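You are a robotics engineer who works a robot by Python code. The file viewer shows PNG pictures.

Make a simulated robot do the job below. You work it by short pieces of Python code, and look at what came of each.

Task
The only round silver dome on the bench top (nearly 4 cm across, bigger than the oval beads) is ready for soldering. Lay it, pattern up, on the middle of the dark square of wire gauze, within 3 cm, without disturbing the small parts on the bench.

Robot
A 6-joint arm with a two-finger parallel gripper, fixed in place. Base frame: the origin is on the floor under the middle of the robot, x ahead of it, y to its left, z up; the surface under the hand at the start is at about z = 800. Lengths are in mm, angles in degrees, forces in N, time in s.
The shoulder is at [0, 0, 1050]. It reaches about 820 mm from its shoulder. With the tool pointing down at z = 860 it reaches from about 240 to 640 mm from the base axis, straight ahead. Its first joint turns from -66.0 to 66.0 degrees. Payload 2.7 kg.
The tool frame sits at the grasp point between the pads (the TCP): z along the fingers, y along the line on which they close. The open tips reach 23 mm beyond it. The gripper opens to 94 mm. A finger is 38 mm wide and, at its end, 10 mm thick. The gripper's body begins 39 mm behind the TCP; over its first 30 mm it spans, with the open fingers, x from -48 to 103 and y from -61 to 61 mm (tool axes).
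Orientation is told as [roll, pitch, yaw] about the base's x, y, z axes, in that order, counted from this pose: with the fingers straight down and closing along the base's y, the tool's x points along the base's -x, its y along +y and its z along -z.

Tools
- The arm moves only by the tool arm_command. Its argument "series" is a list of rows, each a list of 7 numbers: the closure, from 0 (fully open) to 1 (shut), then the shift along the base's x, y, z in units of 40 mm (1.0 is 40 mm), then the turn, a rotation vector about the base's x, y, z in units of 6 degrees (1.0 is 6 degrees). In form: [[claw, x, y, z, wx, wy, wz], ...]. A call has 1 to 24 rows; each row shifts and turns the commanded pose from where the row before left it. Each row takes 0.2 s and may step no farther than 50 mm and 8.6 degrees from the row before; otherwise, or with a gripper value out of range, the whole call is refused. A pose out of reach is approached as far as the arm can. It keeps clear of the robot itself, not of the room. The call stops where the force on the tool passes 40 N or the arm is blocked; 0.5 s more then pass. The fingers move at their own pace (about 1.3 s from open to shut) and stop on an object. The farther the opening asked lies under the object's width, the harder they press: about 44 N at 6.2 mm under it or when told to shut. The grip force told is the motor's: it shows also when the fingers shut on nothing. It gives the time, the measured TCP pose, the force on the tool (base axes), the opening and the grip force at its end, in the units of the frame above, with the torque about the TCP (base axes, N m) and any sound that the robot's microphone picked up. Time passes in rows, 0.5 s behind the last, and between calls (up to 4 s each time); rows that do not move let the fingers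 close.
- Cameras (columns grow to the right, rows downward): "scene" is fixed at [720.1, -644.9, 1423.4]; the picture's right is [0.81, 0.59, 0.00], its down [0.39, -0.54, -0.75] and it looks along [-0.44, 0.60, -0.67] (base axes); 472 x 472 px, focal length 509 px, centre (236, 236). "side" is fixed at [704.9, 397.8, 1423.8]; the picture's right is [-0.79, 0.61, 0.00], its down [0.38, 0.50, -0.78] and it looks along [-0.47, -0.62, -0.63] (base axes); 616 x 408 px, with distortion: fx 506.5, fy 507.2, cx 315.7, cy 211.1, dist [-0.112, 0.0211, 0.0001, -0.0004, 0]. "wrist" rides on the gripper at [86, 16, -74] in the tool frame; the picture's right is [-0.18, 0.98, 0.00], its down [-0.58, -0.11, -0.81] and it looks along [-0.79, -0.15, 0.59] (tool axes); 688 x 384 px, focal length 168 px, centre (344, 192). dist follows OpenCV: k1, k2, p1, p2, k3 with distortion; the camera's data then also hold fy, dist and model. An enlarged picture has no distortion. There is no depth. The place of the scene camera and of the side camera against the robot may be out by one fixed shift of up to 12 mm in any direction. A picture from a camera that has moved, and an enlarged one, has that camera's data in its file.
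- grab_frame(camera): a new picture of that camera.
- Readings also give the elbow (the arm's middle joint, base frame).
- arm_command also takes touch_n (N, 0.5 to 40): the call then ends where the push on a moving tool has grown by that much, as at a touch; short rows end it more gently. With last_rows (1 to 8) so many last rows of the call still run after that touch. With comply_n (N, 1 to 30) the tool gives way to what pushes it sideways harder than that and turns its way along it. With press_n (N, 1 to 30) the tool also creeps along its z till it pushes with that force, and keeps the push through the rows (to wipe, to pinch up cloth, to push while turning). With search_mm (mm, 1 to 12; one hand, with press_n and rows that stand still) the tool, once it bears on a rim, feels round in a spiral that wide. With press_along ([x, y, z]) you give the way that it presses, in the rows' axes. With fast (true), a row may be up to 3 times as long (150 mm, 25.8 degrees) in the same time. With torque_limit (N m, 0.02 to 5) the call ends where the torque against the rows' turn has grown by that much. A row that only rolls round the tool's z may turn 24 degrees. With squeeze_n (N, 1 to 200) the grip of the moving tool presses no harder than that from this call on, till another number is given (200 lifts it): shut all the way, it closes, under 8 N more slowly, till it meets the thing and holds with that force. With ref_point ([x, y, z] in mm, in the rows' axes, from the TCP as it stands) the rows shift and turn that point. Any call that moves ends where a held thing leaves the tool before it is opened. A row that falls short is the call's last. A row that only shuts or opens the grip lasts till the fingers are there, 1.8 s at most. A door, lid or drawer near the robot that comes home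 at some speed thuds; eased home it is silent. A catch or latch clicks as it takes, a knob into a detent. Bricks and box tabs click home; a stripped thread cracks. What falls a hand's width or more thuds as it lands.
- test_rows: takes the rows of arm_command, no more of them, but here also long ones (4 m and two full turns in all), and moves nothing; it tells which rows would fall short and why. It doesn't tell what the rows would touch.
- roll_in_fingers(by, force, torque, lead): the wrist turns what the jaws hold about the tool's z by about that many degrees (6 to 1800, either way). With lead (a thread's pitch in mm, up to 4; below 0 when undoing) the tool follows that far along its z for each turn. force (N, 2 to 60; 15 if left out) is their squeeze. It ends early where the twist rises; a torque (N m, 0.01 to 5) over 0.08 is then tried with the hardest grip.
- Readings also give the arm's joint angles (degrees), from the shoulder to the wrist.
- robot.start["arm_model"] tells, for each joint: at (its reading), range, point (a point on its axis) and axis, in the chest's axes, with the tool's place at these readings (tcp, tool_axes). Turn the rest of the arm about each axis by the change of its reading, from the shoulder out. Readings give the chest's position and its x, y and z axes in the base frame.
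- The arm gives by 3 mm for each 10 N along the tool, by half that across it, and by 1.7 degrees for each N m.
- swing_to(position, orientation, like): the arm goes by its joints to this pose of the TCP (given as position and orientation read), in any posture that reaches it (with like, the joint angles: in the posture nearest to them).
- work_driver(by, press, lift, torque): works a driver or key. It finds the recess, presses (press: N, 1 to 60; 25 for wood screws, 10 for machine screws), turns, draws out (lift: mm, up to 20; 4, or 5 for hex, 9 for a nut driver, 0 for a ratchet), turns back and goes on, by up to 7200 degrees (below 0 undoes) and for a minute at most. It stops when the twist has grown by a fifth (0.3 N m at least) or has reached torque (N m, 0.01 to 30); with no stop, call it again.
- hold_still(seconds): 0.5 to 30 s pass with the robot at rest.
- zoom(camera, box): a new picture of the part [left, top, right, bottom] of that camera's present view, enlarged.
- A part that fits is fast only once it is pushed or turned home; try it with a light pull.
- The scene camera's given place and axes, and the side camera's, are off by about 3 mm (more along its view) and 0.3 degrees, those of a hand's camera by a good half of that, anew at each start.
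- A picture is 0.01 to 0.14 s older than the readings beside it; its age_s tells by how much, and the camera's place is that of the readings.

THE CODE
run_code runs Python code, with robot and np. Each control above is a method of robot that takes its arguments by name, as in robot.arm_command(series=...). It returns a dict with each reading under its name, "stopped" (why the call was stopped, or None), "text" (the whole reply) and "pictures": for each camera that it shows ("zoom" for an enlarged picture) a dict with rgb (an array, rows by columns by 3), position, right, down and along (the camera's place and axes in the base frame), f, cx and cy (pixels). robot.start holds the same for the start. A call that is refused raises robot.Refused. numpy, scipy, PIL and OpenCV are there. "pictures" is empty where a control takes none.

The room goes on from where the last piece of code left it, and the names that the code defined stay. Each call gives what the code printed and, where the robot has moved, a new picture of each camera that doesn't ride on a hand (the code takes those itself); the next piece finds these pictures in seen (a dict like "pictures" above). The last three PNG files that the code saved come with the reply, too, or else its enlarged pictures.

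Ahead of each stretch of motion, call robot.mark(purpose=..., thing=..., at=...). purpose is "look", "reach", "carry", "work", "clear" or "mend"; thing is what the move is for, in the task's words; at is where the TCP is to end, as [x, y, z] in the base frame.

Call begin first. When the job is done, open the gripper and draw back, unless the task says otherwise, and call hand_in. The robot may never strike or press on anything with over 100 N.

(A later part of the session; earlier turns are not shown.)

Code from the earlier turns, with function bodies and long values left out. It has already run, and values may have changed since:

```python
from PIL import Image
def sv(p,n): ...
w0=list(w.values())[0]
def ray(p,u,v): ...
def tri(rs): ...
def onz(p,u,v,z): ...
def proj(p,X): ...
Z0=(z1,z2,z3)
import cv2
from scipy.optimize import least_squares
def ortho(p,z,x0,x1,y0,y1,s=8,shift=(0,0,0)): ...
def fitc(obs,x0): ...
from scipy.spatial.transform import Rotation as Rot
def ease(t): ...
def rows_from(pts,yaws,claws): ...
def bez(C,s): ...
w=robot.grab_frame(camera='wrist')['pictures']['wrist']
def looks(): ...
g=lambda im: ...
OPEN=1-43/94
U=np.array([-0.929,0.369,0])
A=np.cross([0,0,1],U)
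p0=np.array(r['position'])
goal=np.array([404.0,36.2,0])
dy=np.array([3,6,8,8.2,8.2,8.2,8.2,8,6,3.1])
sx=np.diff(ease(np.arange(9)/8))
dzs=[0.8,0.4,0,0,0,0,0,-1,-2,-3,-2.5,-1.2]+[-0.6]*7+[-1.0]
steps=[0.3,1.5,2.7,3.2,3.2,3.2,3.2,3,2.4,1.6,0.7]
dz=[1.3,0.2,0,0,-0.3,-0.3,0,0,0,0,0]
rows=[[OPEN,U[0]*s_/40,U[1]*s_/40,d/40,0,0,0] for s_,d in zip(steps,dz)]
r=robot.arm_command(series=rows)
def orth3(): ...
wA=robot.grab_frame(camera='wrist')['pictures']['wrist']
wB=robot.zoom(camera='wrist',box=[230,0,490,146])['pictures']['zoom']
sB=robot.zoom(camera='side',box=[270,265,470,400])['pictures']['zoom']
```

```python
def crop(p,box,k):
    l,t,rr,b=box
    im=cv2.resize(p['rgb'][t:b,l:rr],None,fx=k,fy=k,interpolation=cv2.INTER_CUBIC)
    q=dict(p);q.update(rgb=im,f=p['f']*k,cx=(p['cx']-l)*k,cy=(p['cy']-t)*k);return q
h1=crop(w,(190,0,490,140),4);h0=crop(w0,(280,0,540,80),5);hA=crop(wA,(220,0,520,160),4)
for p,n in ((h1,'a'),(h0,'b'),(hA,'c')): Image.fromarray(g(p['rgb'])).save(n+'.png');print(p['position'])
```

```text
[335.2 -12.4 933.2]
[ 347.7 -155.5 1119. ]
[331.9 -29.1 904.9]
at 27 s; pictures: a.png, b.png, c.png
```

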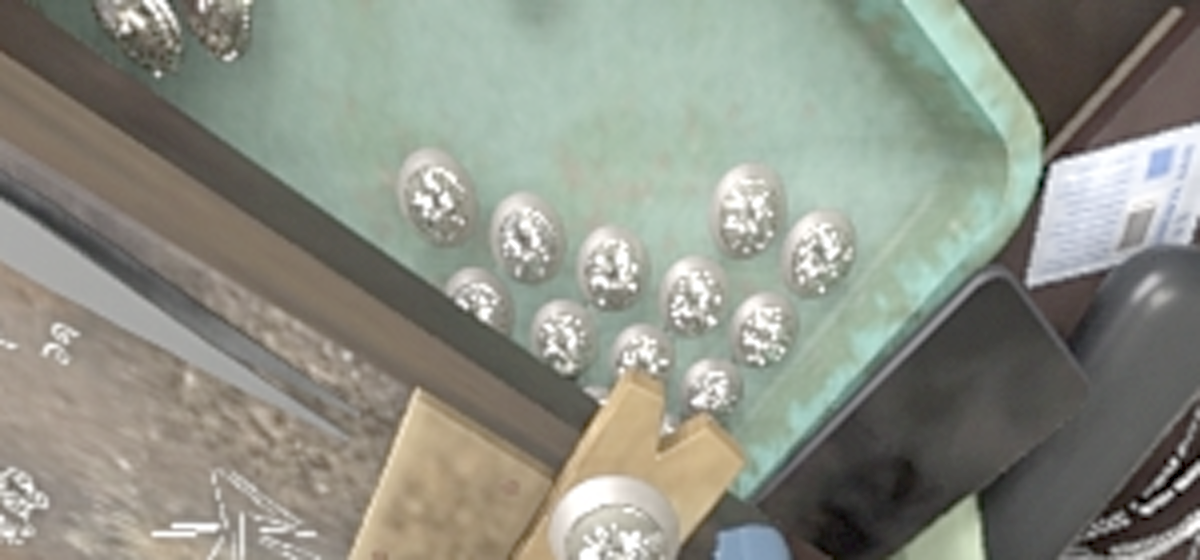

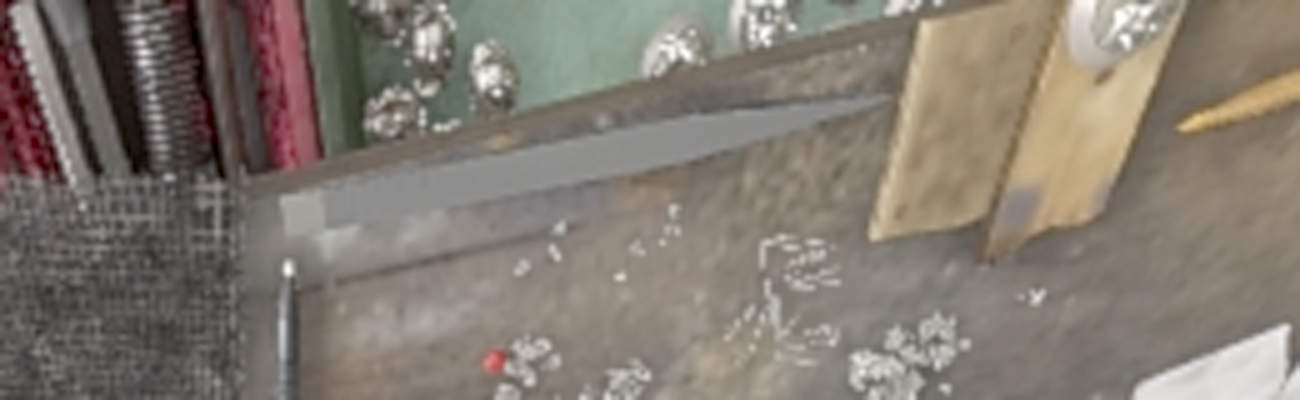

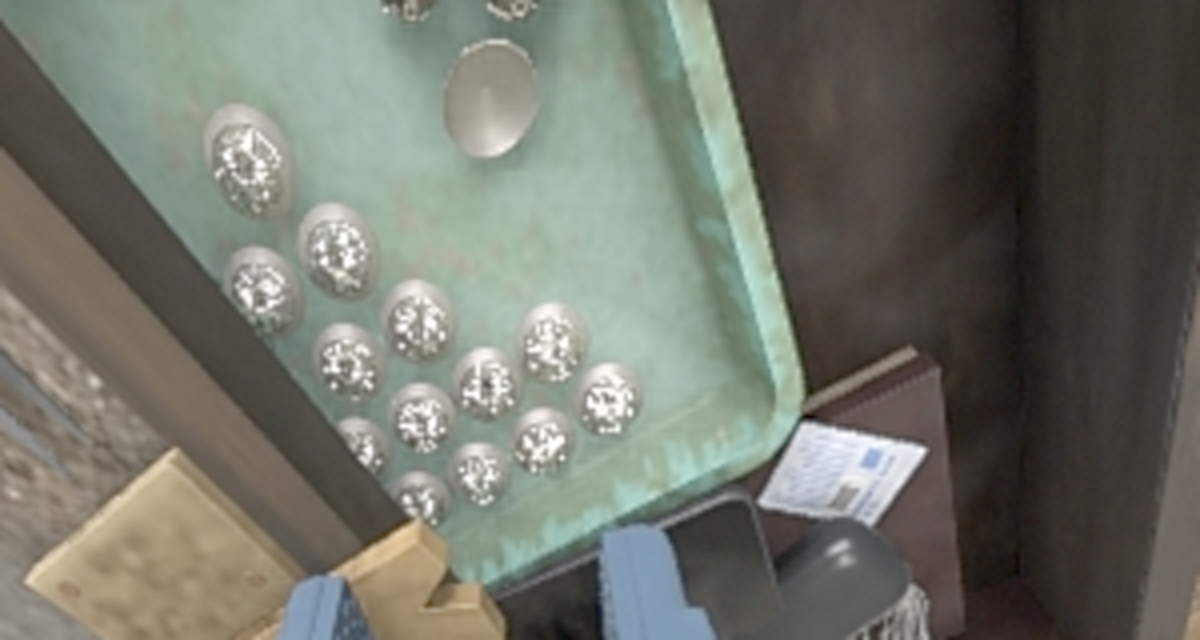

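```python
sD=robot.zoom(camera='side',box=[230,190,557,408])['pictures']['zoom']
cD=robot.zoom(camera='scene',box=[80,150,340,410])['pictures']['zoom']
sD=crop(sD,(0,0,616,411),2);cD=crop(cD,(0,0,472,472),2)
Image.fromarray(g(sD['rgb'])).save('a.png');Image.fromarray(g(cD['rgb'])).save('b.png')
wD=robot.zoom(camera='wrist',box=[288,0,403,64])['pictures']['zoom'];sv(wD,'c.png')
```

```text
at 27 s; pictures: a.png, b.png, c.png
```

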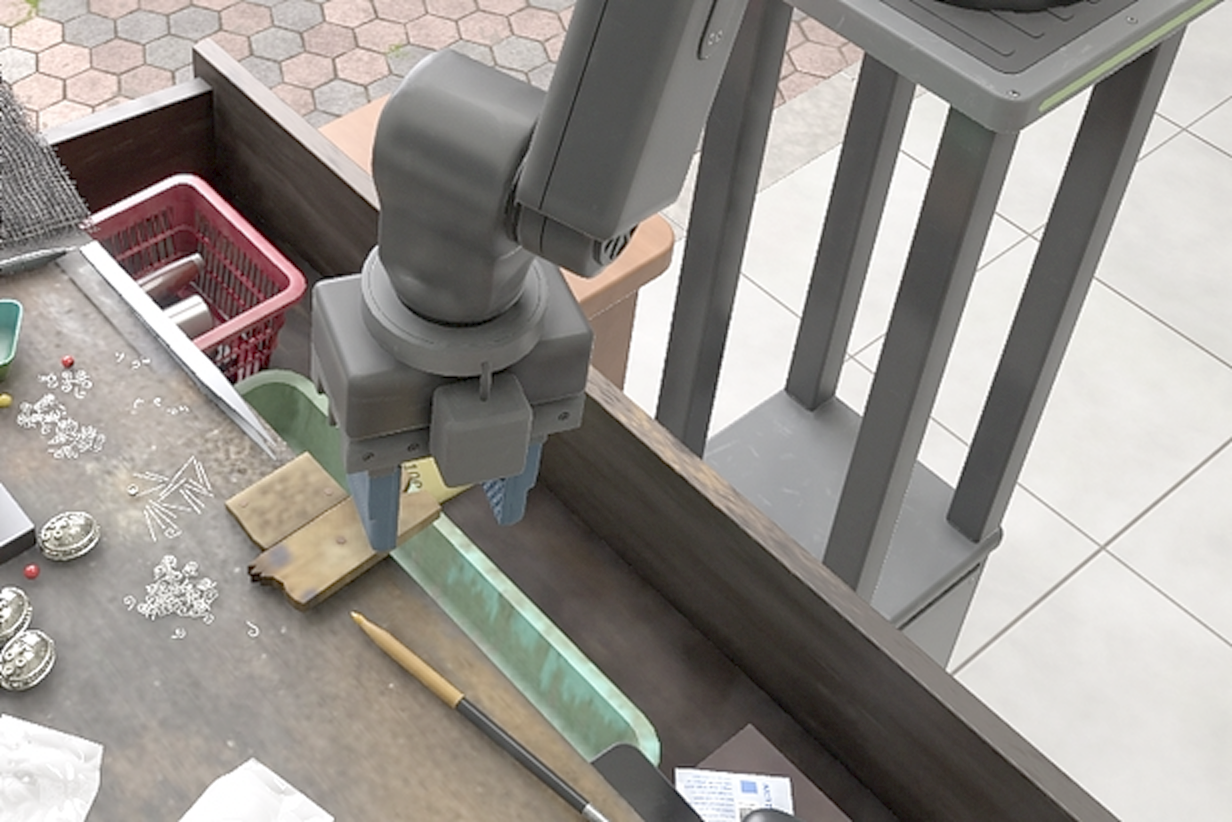

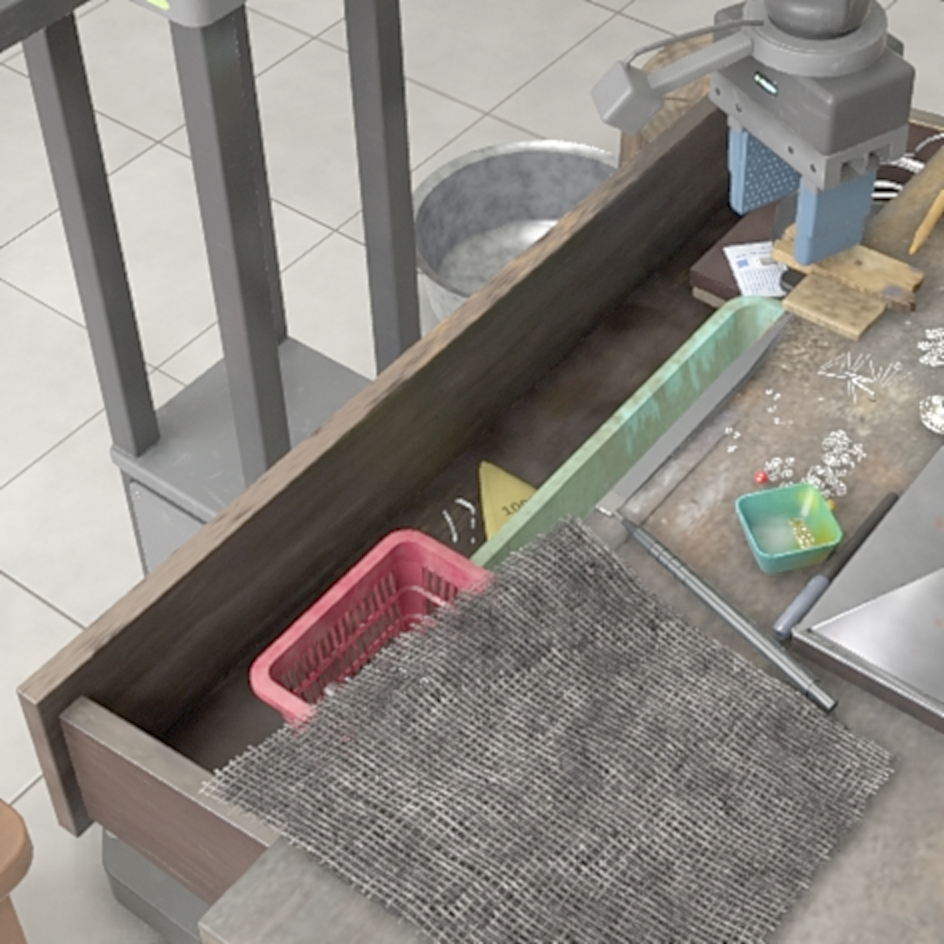

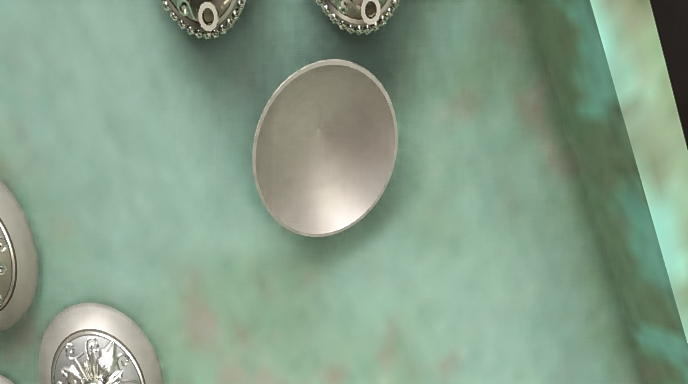

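```python
SH=np.array([8.6,1.6,1.5])
for k,(a_,b_) in {'front top inner corner':((193,44),(40,701)),'front outer':((209,39),(19,690)),'side top':((211,91),(80,697)),'paper':((676,768),(723,247)),'basket':((185,174),(251,678)),'book':((750,725),(690,268))}.items():
    X=tri([ray(sD,*a_),ray(cD,*b_)]);print(k,X[0]+SH,X[1])
X=tri([ray(Z0[0],535,108),ray(cD,483,461)]);print('yellow tip',X[0]+SH,X[1])
def line2(p,a1,a2,q,b1,b2,shp=0,shq=0,ys=(-100,0,100)):
    o1,d1_=ray(p,*a1);n1=np.cross(d1_,ray(p,*a2)[1]);o2,d2_=ray(q,*b1);n2=np.cross(d2_,ray(q,*b2)[1])
    return [np.linalg.solve(np.array([n1,n2,[0,1,0]]),[n1@(o1+shp),n2@(o2+shq),y]).round(1) for y in ys]
print('tray outer rim',line2(sD,(445,517),(645,716),cD,(472,557),(722,308),SH,SH))
print('tray outer rim',line2(sD,(445,517),(645,716),hA,(708,0),(800,380),SH,0))
print('front inner top',line2(sD,(193,44),(1094,821),cD,(40,701),(620,193),SH,SH))
print('floor/front',line2(sD,(545,482),(900,810),hA,(1020,0),(1020,575),SH,0))
print('dome A',tri([ray(h1,437,202),ray(hA,250,168)]),'B',tri([ray(h1,527,243),ray(hA,338,256)]))
print('dome A w0',tri([ray(h0,680,45),ray(hA,250,168)]))
rimpts=[(333,59),(300,68),(272,95),(256,135),(253,165),(262,205),(285,229),(317,238),(350,228),(378,202),(394,168),(398,138),(390,100),(367,70)]
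def fit3(obs,x0,R=14.2):
    def rs(q):
        n=Rot.from_rotvec([q[3],q[4],0]).apply([0,0,1]);out=[]
        for p,pts in obs:
            for u,v in pts:
                o,d=ray(p,u,v);X=o+d*((q[:3]-o)@n)/(d@n);out.append(np.linalg.norm(X-q[:3])-R)
        return out
    s=least_squares(rs,x0);return s.x[:3].round(1),Rot.from_rotvec([s.x[3],s.x[4],0]).apply([0,0,1]).round(2),np.abs(s.fun).max().round(2)
for a_ in ((0.3,0),(-0.3,0),(0,0.3),(0,-0.3)): print(fit3([(wD,rimpts)],[350,0,700,*a_]))
print('beads',onz(wD,205,0,700),onz(wD,358,0,700),onz(wD,205,40,700),onz(wD,358,36,700))
```

```text
front top inner corner [ 227.  -366.6  720.3] [0.6, 0.6]
front outer [ 213.8 -367.4  718.3] [0.1, 0.1]
side top [ 227.4 -345.5  698.2] [1.3, 1.3]
paper [298.3 141.4 670.3] [17.0, 17.0]
basket [ 285.5 -289.7  699.2] [0.5, 0.5]
book [260.1 142.5 646.9] [1.3, 1.3]
yellow tip [243.5 -56.3 625.4] [0.9, 0.9]
tray outer rim [array([ 348.6, -100. ,  742. ]), array([336.9,   0. , 720.3]), array([325.1, 100. , 698.5])]
tray outer rim [array([ 302.8, -100. ,  656.4]), array([303.9,   0. , 658.6]), array([304.9, 100. , 660.8])]
front inner top [array([ 132.9, -100. ,  585.9]), array([118.4,   0. , 565.2]), array([103.9, 100. , 544.5])]
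floor/front [array([ 227.6, -100. ,  625. ]), array([229.5,   0. , 628.7]), array([231.4, 100. , 632.4])]
dome A (array([424.8, -24.4, 652. ]), [0.4, 0.4]) B (array([420.1,   5.9, 644.6]), [0.5, 0.5])
dome A w0 (array([427.4, -25.9, 640. ]), [2.4, 2.4])
(array([360.6,   2.6, 638.2]), array([-0.01, -0.45, -0.89]), np.float64(0.21))
(array([360.6,   2.6, 638.2]), array([0.01, 0.45, 0.89]), np.float64(0.21))
(array([360.6,   2.6, 638.2]), array([0.01, 0.45, 0.89]), np.float64(0.21))
(array([360.5,   1.9, 637.8]), array([ 0.18,  0.64, -0.75]), np.float64(0.22))
beads [359.63031572 -26.06968365 700.        ] [342.12974568 -15.06796746 700.        ] [361.89862025 -23.19034859 700.        ] [343.82182723 -12.27357264 700.        ]
at 27 s; pictures: none, as the robot has not moved
```

```python
AM=robot.start['arm_model'];CH=np.array([-0.3,-0.5,1050.])
def fk(q,frames=False):
    Rm=np.eye(3);t=np.zeros(3);Fs=[]
    for i in range(7):
        ax=np.array(AM['axis'][i]);pt=np.array(AM['point'][i])
        if np.linalg.norm(ax)>0.5:
            Ri=Rot.from_rotvec(ax/np.linalg.norm(ax)*np.radians(q[i]-AM['at'][i])).as_matrix()
            t=t+Rm@(pt-Ri@pt);Rm=Rm@Ri
        Fs.append((Rm@pt+t+CH,Rm@ax))
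    p=Rm@np.array(AM['tcp'])+t+CH;Rt=Rm@np.array(AM['tool_axes']).T
    return (p,Rt,Fs) if frames else (p,Rt)
R0=np.diag([-1.,1,-1])
def Rof(o): return Rot.from_euler('xyz',o,degrees=True).as_matrix()@R0
def oof(Rm): return Rot.from_matrix(Rm@R0).as_euler('xyz',degrees=True)
def ik(p,Rm,q0):
    idx=[0,1,3,4,5,6]
    def f(x):
        q=np.zeros(7);q[idx]=x;pp,RR=fk(q)
        return np.r_[pp-p,200*Rot.from_matrix(RR@Rm.T).as_rotvec()]
    s=least_squares(f,np.array(q0)[idx]);q=np.zeros(7);q[idx]=s.x;return q,np.abs(s.fun).max()
qn=r['joint angles'];pn=np.array(r['position']);Rn=Rof(r['orientation'])
print(fk(qn)[0],pn,oof(fk(qn)[1]))
def box(x,y,z,n=5):
    G_=np.stack(np.meshgrid(np.linspace(*x,n),np.linspace(*y,n),np.linspace(*z,n)),-1).reshape(-1,3)
    e=sum((np.isclose(G_[:,i],b[0])|np.isclose(G_[:,i],b[1])).astype(int) for i,b in enumerate((x,y,z)))
    return G_[e>=2]
def ring(rad,z,n=24): a=np.linspace(0,2*np.pi,n,endpoint=False);return np.c_[rad*np.cos(a),rad*np.sin(a),np.full(n,z)]
CR=np.array([[-0.18,0.98,0],[-0.58,-0.11,-0.81],[-0.79,-0.15,0.59]])
def hand(wd):
    h=wd/2
    return {'f+':box((-19,19),(h,h+10),(-25,23),9),'f-':box((-19,19),(-h-10,-h),(-25,23),9),
     'body':box((-24,24),(-48,48),(-85,-39),9),'box':box((-48,-24),(-16,16),(-72,-39),7),
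     'flange':np.r_[ring(38,-85),ring(38,-97)],'cam':box((-13,13),(-13,13),(-24,0),5)@CR+[86,16,-74],
     'brk':np.concatenate([np.linspace([36,7+dy_,-91+dz_],[90,17+dy_,-82+dz_],8) for dy_ in (-7,7) for dz_ in (-5,5)]),
     'wrist':np.r_[ring(32,-115),ring(42,-145),ring(45,-172),ring(35,-200)]}
sH=robot.zoom(camera='side',box=[250,195,470,342])['pictures']['zoom'];sH=crop(sH,(0,0,616,411),2)
cH=robot.zoom(camera='scene',box=[220,75,375,230])['pictures']['zoom'];cH=crop(cH,(0,0,472,472),2)
for p,n in ((sH,'a'),(cH,'b')):
    im=g(p['rgb']).copy()
    for (k,Pn),col in zip(hand(43).items(),[(255,0,0),(255,0,0),(0,255,0),(255,255,0),(0,255,255),(255,0,255),(255,128,0),(0,0,255)]):
        for u,v in proj(p,Pn@Rn.T+pn-SH): cv2.circle(im,(int(u),int(v)),2,col,-1)
    Image.fromarray(im).save(n+'.png')
Image.fromarray(g(ortho(wA,637,280,440,-60,80,s=6))).save('c.png')
for nm,uv in (('top edge',(0,255)),('top underside',(0,150)),('apron bottom',(0,22))):
    o,d=ray(hA,*uv);print(nm,[(o+d*(x-o[0])/d[0]).round(0) for x in (411,420,430)])
```

```text
[378.64048023  45.18398386 829.61875408] [377.5  46.3 829.4] [-1.20565877  0.25944121 68.30553197]
top edge [array([411., -39., 792.]), array([420., -41., 779.]), array([430., -42., 765.])]
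top underside [array([411., -48., 772.]), array([420., -50., 757.]), array([430., -53., 741.])]
apron bottom [array([411., -60., 745.]), array([420., -64., 727.]), array([430., -68., 707.])]
at 27 s; pictures: a.png, b.png, c.png
```

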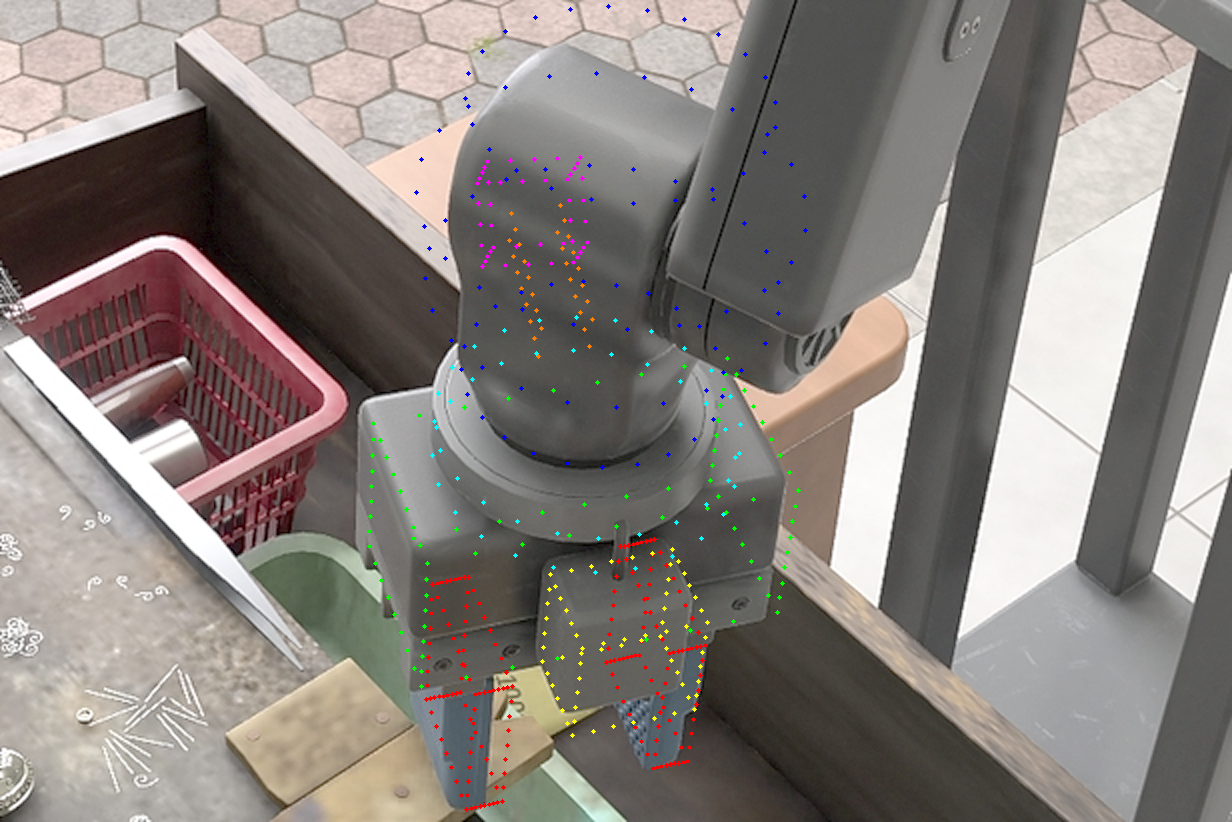

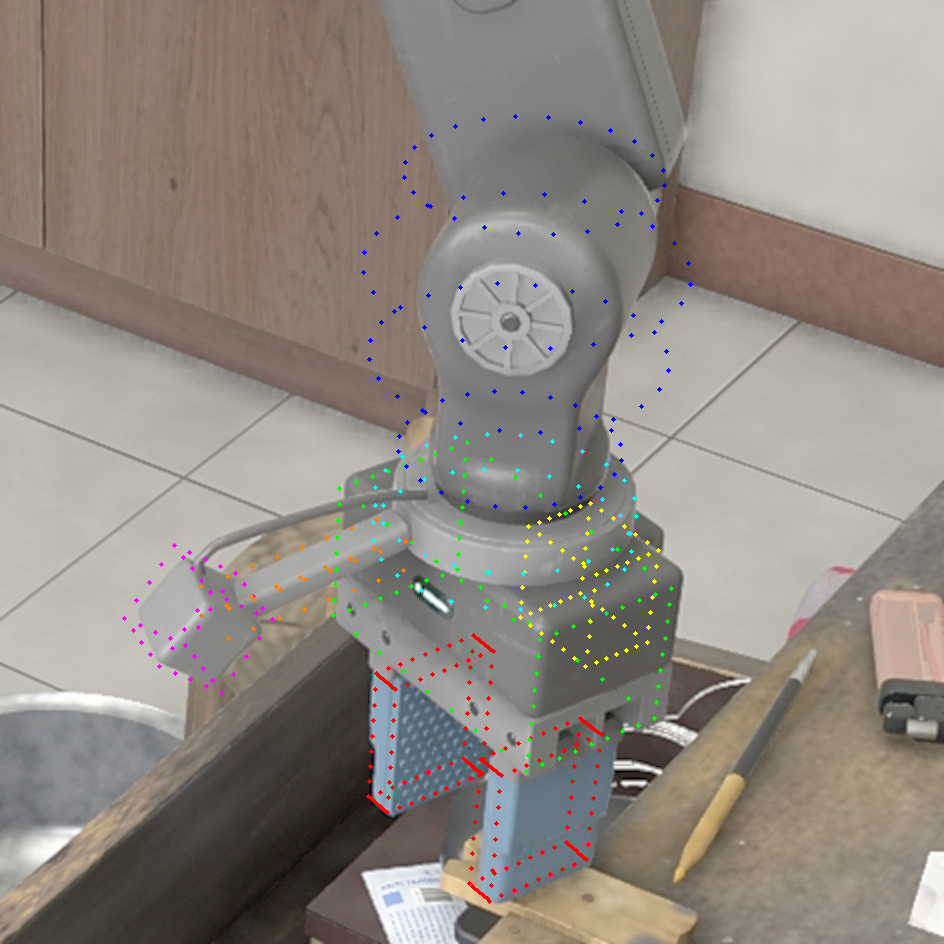

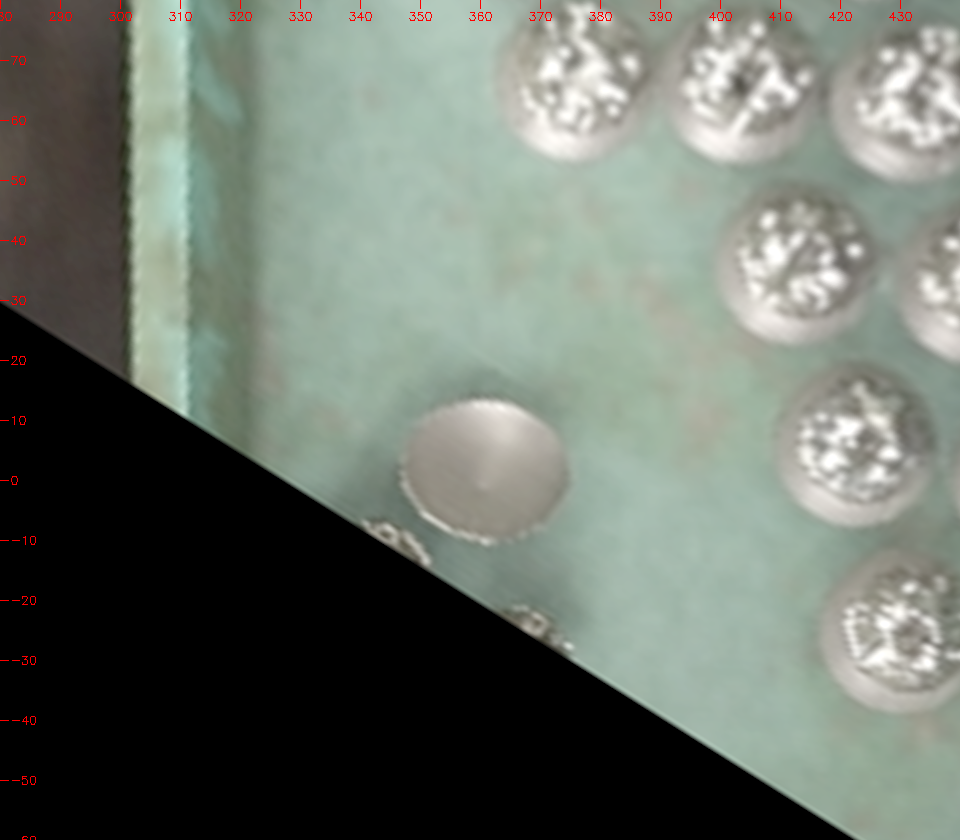

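```python
def Rz(a): return Rot.from_euler('z',a,degrees=True).as_matrix()
def Ry(a): return Rot.from_euler('y',a,degrees=True).as_matrix()
def Rx(a): return Rot.from_euler('x',a,degrees=True).as_matrix()
OB={'bench':((411,1000),(-432,600),(770,801)),'apron':((416,1000),(-432,600),(715,770)),'tweez':((408,430),(-175,-12),(800,812)),'peg':((379,460),(20,51),(799,807)),'plate':((405,452),(-11,21),(799,805)),
'front':((212,229),(-370,500),(600,722)),'trayrim':((303,314),(-140,135),(620,661)),'trayend':((303,500),(-142,-125),(620,661)),'basket':((280,480),(-295,-140),(620,702)),'gauze':((360,590),(-390,-290),(788,806)),'gauze2':((380,590),(-290,-185),(795,806))}
def dbox(Pn,b):
    lo=np.array([k[0] for k in b]);hi=np.array([k[1] for k in b])
    d=np.maximum(lo-Pn,Pn-hi);return (np.linalg.norm(np.maximum(d,0),axis=1)+np.minimum(d.max(1),0))
def clear(p,Rm,q,wd=40,top=3):
    out=[]
    parts={k:(v@Rm.T+p,0) for k,v in hand(wd).items()}
    _,_,Fs=fk(q,True);wc,a5=Fs[5];a4=Fs[4][1]
    parts['fore']=(np.array([wc+a5*o-a4*l for o in (-15,20,50) for l in (0,40,80,120,200)]),36)
    for k,(Pn,rad) in parts.items():
        for o,b in OB.items(): out.append((round(float(dbox(Pn,b).min()-rad)),k,o))
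    return sorted(out)[:top]
def rows_of(poses,claws):
    out=[]
    for (pa,Ra),(pb,Rb),c in zip(poses[:-1],poses[1:],claws):
        out.append([float(c),*((pb-pa)/40).tolist(),*(np.degrees(Rot.from_matrix(Rb@Ra.T).as_rotvec())/6).tolist()])
    return out
def check(poses,q,wd=40):
    for p,Rm in poses:
        q,e=ik(p,Rm,q);print(p.round(0),oof(Rm).round(0),np.delete(q,2).round(0),round(e,1),clear(p,Rm,q,wd,2))
    return q
D=np.array([360.6,2.6,638.2]);nH=np.array([0.01,0.45,0.89])
Rg=Rof([-4,-38,-100]);print(Rg.round(2),'closing axis . normal',Rg[:,1]@nH)
cT=np.array([-13,0,17.]);pg=D-Rg@cT
mid=(np.array([338,-12,838.]),Rof([-2,-6,0]))
hov=(pg+[-6,-18,62],Rg)
def interp(a,b,s): return (a[0]+(b[0]-a[0])*s,Rof(oof(a[1])+(oof(b[1])-oof(a[1]))*s))
ps=[interp((pn,Rn),mid,s) for s in np.linspace(0,1,5)]+[interp(mid,hov,s) for s in np.linspace(0,1,9)[1:]]+[(pg,Rg)]
qg=check(ps,qn);print(clear(pg,Rg,qg,top=6))
nT=Rg.T@(-nH);print('pattern normal in tool',nT)
for yaw in (0,-15,-30):
  for al in (45,55,62):
    Rp=Rof([0,-al,yaw]);pp=np.array([480,-294,840])-Rp@cT
    q,e=ik(pp,Rp,[30,40,0,100,60,30,-60]);print(yaw,al,(Rp@nT).round(2),q.round(0),e.round(1),clear(pp,Rp,q,28))
```

```text
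[[ 0.14  0.97 -0.18]
 [ 0.78 -0.22 -0.59]
 [-0.62 -0.05 -0.79]] closing axis . normal -0.13615636074831602
[378.  46. 829.] [-1.  0. 68.] [-15.  38. 118.  -2.  22. -51.] 0.0 [(0, 'f-', 'peg'), (5, 'f-', 'plate')]
[368.  32. 832.] [-1. -1. 51.] [-13.  37. 121.  -1.  20. -38.] 0.0 [(2, 'f-', 'peg'), (7, 'f-', 'plate')]
[358.  17. 834.] [-2. -3. 34.] [-11.  35. 125.  -1.  17. -22.] 0.0 [(10, 'f-', 'peg'), (15, 'f-', 'plate')]
[348.   3. 836.] [-2. -4. 17.] [ -9.  33. 128.  -5.  13.  -3.] 0.0 [(18, 'f+', 'peg'), (32, 'f-', 'plate')]
[338. -12. 838.] [-2. -6. -0.] [ -7.  32. 133. -16.  10.  23.] 0.0 [(22, 'f+', 'peg'), (47, 'f+', 'plate')]
[341. -10. 821.] [ -2. -10. -12.] [   4.   34.  139. -122.    4.  130.] 0.0 [(12, 'f+', 'peg'), (36, 'f+', 'plate')]
[343.  -8. 805.] [ -3. -14. -25.] [   3.   38.  137. -134.   11.  156.] 0.0 [(11, 'f+', 'peg'), (29, 'f+', 'plate')]
[346.  -6. 788.] [ -3. -18. -37.] [  -1.   42.  137. -129.   17.  168.] 0.0 [(11, 'f+', 'peg'), (19, 'body', 'peg')]
[349.  -4. 772.] [ -3. -22. -50.] [  -5.   46.  135. -118.   22.  174.] 0.0 [(1, 'body', 'peg'), (8, 'f+', 'peg')]
[351.  -2. 755.] [ -3. -26. -63.] [ -10.   51.  131. -103.   26.  177.] 0.0 [(1, 'body', 'peg'), (7, 'body', 'plate')]
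[354.   1. 739.] [ -4. -30. -75.] [-15.  55. 125. -84.  30. 175.] 0.0 [(-2, 'body', 'peg'), (3, 'flange', 'peg')]
[357.   3. 722.] [ -4. -34. -88.] [-18.  61. 117. -65.  35. 171.] 0.0 [(-4, 'body', 'peg'), (-2, 'flange', 'peg')]
[359.   5. 706.] [  -4.  -38. -100.] [-20.  66. 107. -48.  42. 167.] 0.0 [(-8, 'body', 'apron'), (-8, 'body', 'bench')]
[365.  23. 644.] [  -4.  -38. -100.] [-22.  78.  97. -46.  42. 168.] 0.0 [(-34, 'fore', 'bench'), (-24, 'fore', 'apron')]
[(-34, 'fore', 'bench'), (-24, 'fore', 'apron'), (-16, 'wrist', 'apron'), (-14, 'wrist', 'bench'), (-8, 'body', 'apron'), (-3, 'flange', 'apron')]
pattern normal in tool [0.19735275 0.13615636 0.96809779]
0 45 [ 0.54  0.14 -0.82] [  41.   51.    0.   91.   88.   28. -120.] 0.0 [(7, 'f+', 'gauze2'), (7, 'f-', 'gauze'), (12, 'f+', 'bench')]
0 55 [ 0.68  0.14 -0.72] [  45.   54.    0.   94.  107.   37. -141.] 0.0 [(4, 'f+', 'gauze2'), (4, 'f-', 'gauze'), (8, 'cam', 'gauze')]
0 62 [ 0.76  0.14 -0.63] [  46.   56.    0.   94.  115.   45. -150.] 0.0 [(3, 'f+', 'gauze2'), (3, 'f-', 'gauze'), (5, 'cam', 'gauze')]
-15 45 [ 0.56 -0.01 -0.82] [  40.   49.    0.   97.  115.   19. -134.] 0.0 [(7, 'f+', 'gauze2'), (7, 'f-', 'gauze'), (12, 'f+', 'bench')]
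-15 55 [ 0.69 -0.04 -0.72] [  43.   52.    0.  101.  136.   33. -157.] 0.0 [(4, 'f+', 'gauze2'), (4, 'f-', 'gauze'), (9, 'f+', 'bench')]
-15 62 [ 0.77 -0.07 -0.63] [  44.   54.    0.  103.  141.   43. -164.] 0.0 [(3, 'f+', 'gauze2'), (3, 'f-', 'gauze'), (8, 'f+', 'bench')]
-30 45 [ 0.54 -0.15 -0.82] [ 25.  48.   0. 105.  10. -19.  -6.] 0.0 [(7, 'f+', 'gauze2'), (7, 'f-', 'gauze'), (10, 'f-', 'gauze2')]
-30 55 [ 0.66 -0.22 -0.72] [ 25.  51.   0. 109.   7. -35.  -3.] 0.0 [(-5, 'cam', 'gauze2'), (4, 'f+', 'gauze2'), (4, 'f-', 'gauze')]
-30 62 [ 0.73 -0.26 -0.63] [ 25.  54.   0. 110.   6. -46.  -2.] 0.0 [(-3, 'cam', 'gauze2'), (0, 'brk', 'gauze2'), (3, 'f+', 'gauze2')]
at 27 s; pictures: none, as the robot has not moved
```

```python
for o in ([4,38,-100],[4,42,-102],[6,40,-105],[2,45,-102]):
    Rg=Rof(o);pg=D-Rg@cT
    q,e=ik(pg,Rg,[10,70,0,110,60,40,30]);print(o,Rg[:,2].round(2),round(Rg[:,1]@nH,2),pg.round(1),q.round(0),e.round(1),clear(pg,Rg,q,top=6))
Rg=Rof([4,42,-102]);pg=D-Rg@cT
mid=(np.array([338,-25,838.]),Rof([0,4,0]))
hov=(pg+[-6,-25,62],Rg)
ps=[interp((pn,Rn),mid,s) for s in np.linspace(0,1,5)]+[interp(mid,hov,s) for s in np.linspace(0,1,9)[1:]]+[(pg,Rg)]
qg=check(ps,qn)
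nT=Rg.T@(-nH);print('pattern normal in tool',nT)
for yaw in (15,0,-15):
  for al in (45,55,62):
    Rp=Rof([0,-al,yaw]);pp=np.array([480,-294,840])-Rp@cT
    q,e=ik(pp,Rp,[30,40,0,100,60,30,-60]);print(yaw,al,(Rp@nT).round(2),q.round(0),e.round(1),clear(pp,Rp,q,28,4))
```

```text
[4, 38, -100] [ 0.18  0.59 -0.79] -0.04 [359.4   2.6 659.6] [15. 73.  0. 98. 80. 39.  9.] 0.0 [(-7, 'fore', 'tweez'), (-4, 'fore', 'bench'), (4, 'cam', 'peg'), (10, 'f-', 'trayrim'), (12, 'body', 'trayrim'), (13, 'fore', 'apron')]
[4, 42, -102] [ 0.21  0.64 -0.74] -0.06 [359.1   1.2 659.5] [17. 75.  0. 97. 82. 43.  7.] 0.0 [(0, 'fore', 'tweez'), (3, 'fore', 'bench'), (6, 'cam', 'peg'), (8, 'f-', 'trayrim'), (9, 'body', 'trayrim'), (12, 'box', 'trayrim')]
[6, 40, -105] [ 0.27  0.59 -0.76] -0.06 [358.6   2.2 659.5] [ 17.  74.   0. 100.  90.  40.   2.] 0.0 [(5, 'cam', 'peg'), (7, 'f-', 'trayrim'), (8, 'box', 'trayrim'), (10, 'body', 'trayrim'), (12, 'fore', 'tweez'), (15, 'fore', 'bench')]
[2, 45, -102] [ 0.18  0.68 -0.71] -0.07 [359.4  -0.  659.4] [18. 76.  0. 95. 78. 46. 11.] 0.0 [(-3, 'fore', 'bench'), (-3, 'fore', 'tweez'), (5, 'cam', 'peg'), (7, 'fore', 'apron'), (8, 'body', 'trayrim'), (9, 'f-', 'trayrim')]
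[378.  46. 829.] [-1.  0. 68.] [-15.  38. 118.  -2.  22. -51.] 0.0 [(0, 'f-', 'peg'), (5, 'f-', 'plate')]
[368.  28. 832.] [-1.  1. 51.] [-13.  37. 121.  -4.  23. -35.] 0.0 [(2, 'f-', 'peg'), (5, 'f-', 'plate')]
[358.  11. 834.] [-1.  2. 34.] [-10.  36. 122.  -4.  23. -20.] 0.0 [(16, 'f-', 'peg'), (16, 'f-', 'plate')]
[348.  -7. 836.] [-0.  3. 17.] [ -7.  35. 123.  -2.  24.  -8.] 0.0 [(21, 'f+', 'peg'), (34, 'f-', 'tweez')]
[338. -25. 838.] [0. 4. 0.] [ -4.  35. 124.   1.  25.   3.] 0.0 [(29, 'f+', 'peg'), (50, 'f+', 'plate')]
[340. -25. 823.] [  0.   9. -13.] [ -3.  39. 119.   6.  30.  10.] 0.0 [(25, 'f+', 'peg'), (42, 'f+', 'plate')]
[342. -25. 809.] [  1.  14. -25.] [ -1.  43. 115.  12.  35.  16.] 0.0 [(26, 'box', 'tweez'), (26, 'f+', 'peg')]
[344. -25. 794.] [  2.  18. -38.] [  2.  47. 111.  19.  38.  19.] 0.0 [(11, 'box', 'tweez'), (15, 'body', 'tweez')]
[346. -24. 780.] [  2.  23. -51.] [  5.  50. 108.  28.  41.  22.] 0.0 [(2, 'body', 'tweez'), (9, 'body', 'bench')]
[347. -24. 765.] [  3.  28. -64.] [  9.  54. 105.  37.  42.  23.] 0.0 [(-2, 'body', 'tweez'), (2, 'body', 'bench')]
[349. -24. 751.] [  3.  32. -76.] [ 13.  57. 104.  48.  43.  22.] 0.0 [(1, 'body', 'tweez'), (5, 'body', 'bench')]
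[351. -24. 736.] [  4.  37. -89.] [ 17.  60. 104.  61.  43.  18.] 0.0 [(12, 'body', 'tweez'), (14, 'body', 'bench')]
[353. -24. 722.] [   4.   42. -102.] [ 21.  64. 105.  75.  44.  12.] 0.0 [(16, 'body', 'bench'), (21, 'body', 'apron')]
[359.   1. 660.] [   4.   42. -102.] [17. 75. 97. 82. 43.  7.] 0.0 [(0, 'fore', 'tweez'), (3, 'fore', 'bench')]
pattern normal in tool [-0.92417872  0.05808019  0.37043269]
15 45 [0.87 0.29 0.39] [  42.   54.    0.   84.   73.   39. -116.] 0.0 [(7, 'f+', 'gauze2'), (7, 'f-', 'gauze'), (9, 'f+', 'gauze'), (12, 'f+', 'bench')]
15 55 [0.79 0.27 0.54] [  46.   57.    0.   85.   87.   46. -131.] 0.0 [(4, 'f+', 'gauze2'), (4, 'f-', 'gauze'), (5, 'cam', 'gauze'), (7, 'f+', 'gauze')]
15 62 [0.72 0.25 0.64] [  48.   59.    0.   85.   94.   52. -139.] 0.0 [(2, 'cam', 'gauze'), (3, 'f+', 'gauze2'), (3, 'f-', 'gauze'), (4, 'brk', 'gauze')]
0 45 [0.92 0.06 0.39] [  41.   51.    0.   91.   88.   28. -120.] 0.0 [(7, 'f+', 'gauze2'), (7, 'f-', 'gauze'), (12, 'f+', 'bench'), (12, 'f+', 'gauze')]
0 55 [0.83 0.06 0.54] [  45.   54.    0.   94.  107.   37. -141.] 0.0 [(4, 'f+', 'gauze2'), (4, 'f-', 'gauze'), (8, 'cam', 'gauze'), (9, 'f+', 'bench')]
0 62 [0.76 0.06 0.64] [  46.   56.    0.   94.  115.   45. -150.] 0.0 [(3, 'f+', 'gauze2'), (3, 'f-', 'gauze'), (5, 'cam', 'gauze'), (7, 'brk', 'gauze')]
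-15 45 [ 0.9  -0.18  0.39] [  40.   49.    0.   97.  115.   19. -134.] 0.0 [(7, 'f+', 'gauze2'), (7, 'f-', 'gauze'), (12, 'f+', 'bench'), (12, 'f-', 'bench')]
-15 55 [ 0.82 -0.16  0.54] [  43.   52.    0.  101.  136.   33. -157.] 0.0 [(4, 'f+', 'gauze2'), (4, 'f-', 'gauze'), (9, 'f+', 'bench'), (9, 'f-', 'bench')]
-15 62 [ 0.75 -0.14  0.64] [  44.   54.    0.  103.  141.   43. -164.] 0.0 [(3, 'f+', 'gauze2'), (3, 'f-', 'gauze'), (8, 'f+', 'bench'), (8, 'f-', 'bench')]
at 27 s; pictures: none, as the robot has not moved
```

```python
_,_,Fs=fk(qn,True);wc,a5=Fs[5];a4=Fs[4][1];a6=np.cross(a4,a5)
def along(p,uv,o0,ax):
    o,d=ray(p,*uv);o=o+SH;s=np.linalg.lstsq(np.c_[ax,-d],o-o0,rcond=None);return s[0][0].round(1),np.sqrt(s[1]).round(1)
print(wc,a5,a4,along(sH,(820,340),wc,a5),along(cH,(510,321),wc,a5))
sI=robot.zoom(camera='side',box=[230,40,590,280])['pictures']['zoom'];sI=crop(sI,(0,0,616,411),2)
cI=robot.zoom(camera='scene',box=[190,0,380,190])['pictures']['zoom'];cI=crop(cI,(0,0,472,472),2)
FORE=np.r_[box((-190,-10),(5,55),(-27,27),13),np.array([[26*np.cos(t),o,26*np.sin(t)] for t in np.linspace(0,6.28,20) for o in (-35,10,55)])]
for p,n in ((sI,'a'),(cI,'b')):
    im=g(p['rgb']).copy()
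    for u,v in proj(p,FORE@np.array([a4,a5,a6])+wc-SH): cv2.circle(im,(int(u),int(v)),2,(255,0,0),-1)
    Image.fromarray(im).save(n+'.png')
```

```text
[ 375.50326041   47.2304411  1001.57798441] [-0.28897014  0.95717516 -0.0166068 ] [ 0.38432273  0.10010485 -0.91780904] (np.float64(61.0), array([8.9])) (np.float64(-28.4), array([1.7]))
at 27 s; pictures: a.png, b.png
```

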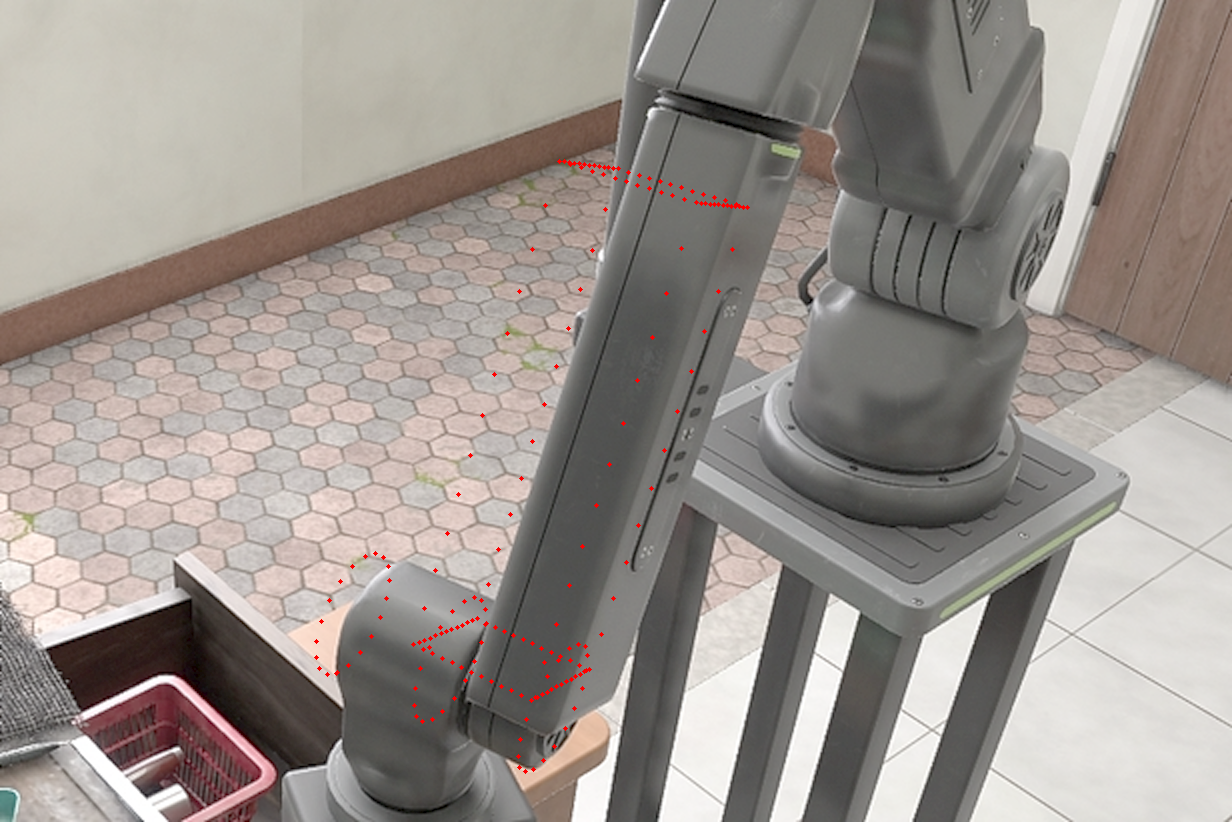

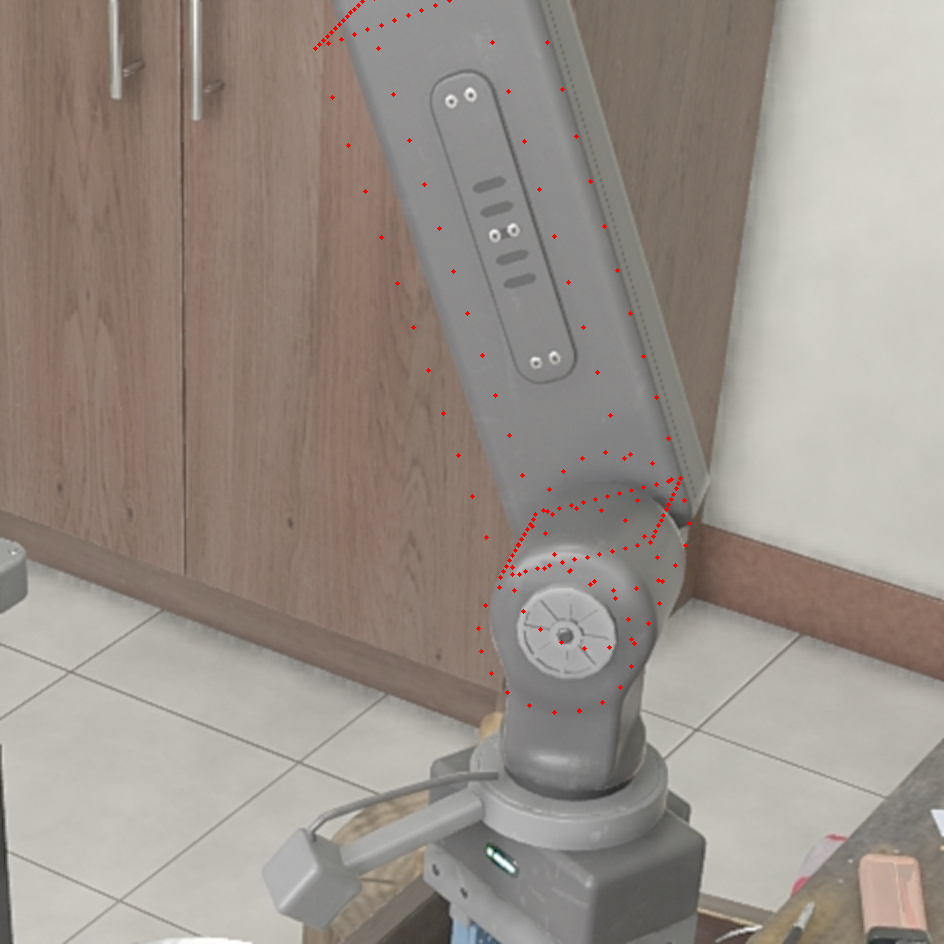

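```python
FORE=np.r_[box((-190,-10),(15,72),(-28,28),13),np.array([[28*np.cos(t),o,28*np.sin(t)] for t in np.linspace(0,6.28,20) for o in (-32,10,70)])]
def clear(p,Rm,q,wd=40,top=3):
    out=[]
    parts={k:v@Rm.T+p for k,v in hand(wd).items()}
    _,_,Fs=fk(q,True);wc,a5=Fs[5];a4=Fs[4][1]
    parts['fore']=FORE@np.array([a4,a5,np.cross(a4,a5)])+wc
    for k,Pn in parts.items():
        for o,b in OB.items(): out.append((round(float(dbox(Pn,b).min()),1),k,o))
    return sorted(out)[:top]
best=[]
for ro in (-2,0,2,4,6,8):
  for pi in (34,38,42,46):
    for ya in (-90,-95,-100,-105,-110,-115,-120):
        Rg=Rof([ro,pi,ya]);pg=D-Rg@cT
        q,e=ik(pg,Rg,[15,73,0,98,80,40,9]);c=clear(pg,Rg,q,38,top=4)
        best.append((c[0][0],ro,pi,ya,round(Rg[:,1]@nH,2),round(np.degrees(np.arccos(-Rg[:,2]@nH))),c))
for pi in (34,38,42,46):
    for b in sorted([b for b in best if b[2]==pi],reverse=True)[:4]: print(b)
```

```text
(2.9, 8, 34, -90, np.float64(0.08), 61, [(2.9, 'fore', 'tweez'), (3.1, 'fore', 'bench'), (4.3, 'cam', 'peg'), (11.5, 'body', 'trayrim')])
(2.7, 8, 34, -95, np.float64(0.04), 61, [(2.7, 'cam', 'peg'), (8.4, 'fore', 'tweez'), (10.7, 'fore', 'bench'), (11.0, 'f-', 'trayrim')])
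(2.7, 2, 34, -105, np.float64(-0.09), 60, [(2.7, 'cam', 'peg'), (5.5, 'fore', 'tweez'), (7.4, 'fore', 'bench'), (8.4, 'cam', 'bench')])
(2.7, 2, 34, -110, np.float64(-0.13), 60, [(2.7, 'cam', 'peg'), (5.2, 'cam', 'bench'), (9.9, 'box', 'trayrim'), (9.9, 'cam', 'plate')])
(6.0, 2, 38, -110, np.float64(-0.13), 64, [(6.0, 'cam', 'peg'), (8.2, 'box', 'trayrim'), (8.8, 'cam', 'bench'), (9.3, 'f-', 'trayrim')])
(5.9, 2, 38, -105, np.float64(-0.09), 64, [(5.9, 'cam', 'peg'), (8.1, 'fore', 'tweez'), (10.1, 'fore', 'bench'), (10.6, 'f-', 'trayrim')])
(5.7, 4, 38, -110, np.float64(-0.11), 63, [(5.7, 'cam', 'peg'), (6.3, 'box', 'trayrim'), (8.3, 'f-', 'trayrim'), (11.8, 'cam', 'plate')])
(5.2, 4, 38, -105, np.float64(-0.08), 64, [(5.2, 'cam', 'peg'), (9.6, 'f-', 'trayrim'), (10.8, 'box', 'trayrim'), (12.2, 'body', 'trayrim')])
(5.6, 4, 42, -105, np.float64(-0.08), 68, [(5.6, 'cam', 'peg'), (8.3, 'f-', 'trayrim'), (8.9, 'box', 'trayrim'), (9.5, 'body', 'trayrim')])
(5.4, 4, 42, -100, np.float64(-0.04), 68, [(5.4, 'cam', 'peg'), (8.0, 'fore', 'tweez'), (8.9, 'body', 'trayrim'), (9.6, 'fore', 'bench')])
(5.4, 2, 42, -105, np.float64(-0.09), 68, [(5.4, 'cam', 'peg'), (9.6, 'f-', 'trayrim'), (10.4, 'body', 'trayrim'), (10.4, 'fore', 'tweez')])
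(5.4, 2, 42, -110, np.float64(-0.13), 68, [(5.4, 'cam', 'peg'), (6.1, 'box', 'trayrim'), (8.0, 'f-', 'trayrim'), (9.7, 'cam', 'plate')])
(5.3, 6, 46, -100, np.float64(-0.04), 72, [(5.3, 'body', 'trayrim'), (5.7, 'cam', 'peg'), (8.3, 'f-', 'trayrim'), (10.4, 'box', 'trayrim')])
(5.3, 4, 46, -105, np.float64(-0.09), 72, [(5.3, 'cam', 'peg'), (6.3, 'body', 'trayrim'), (6.9, 'box', 'trayrim'), (7.3, 'f-', 'trayrim')])
(4.8, 0, 46, -110, np.float64(-0.14), 72, [(4.8, 'cam', 'peg'), (5.9, 'box', 'trayrim'), (7.9, 'f-', 'trayrim'), (8.2, 'body', 'trayrim')])
(4.7, 2, 46, -100, np.float64(-0.06), 73, [(4.7, 'fore', 'tweez'), (4.8, 'cam', 'peg'), (5.6, 'fore', 'bench'), (7.0, 'body', 'trayrim')])
at 27 s; pictures: none, as the robot has not moved
```

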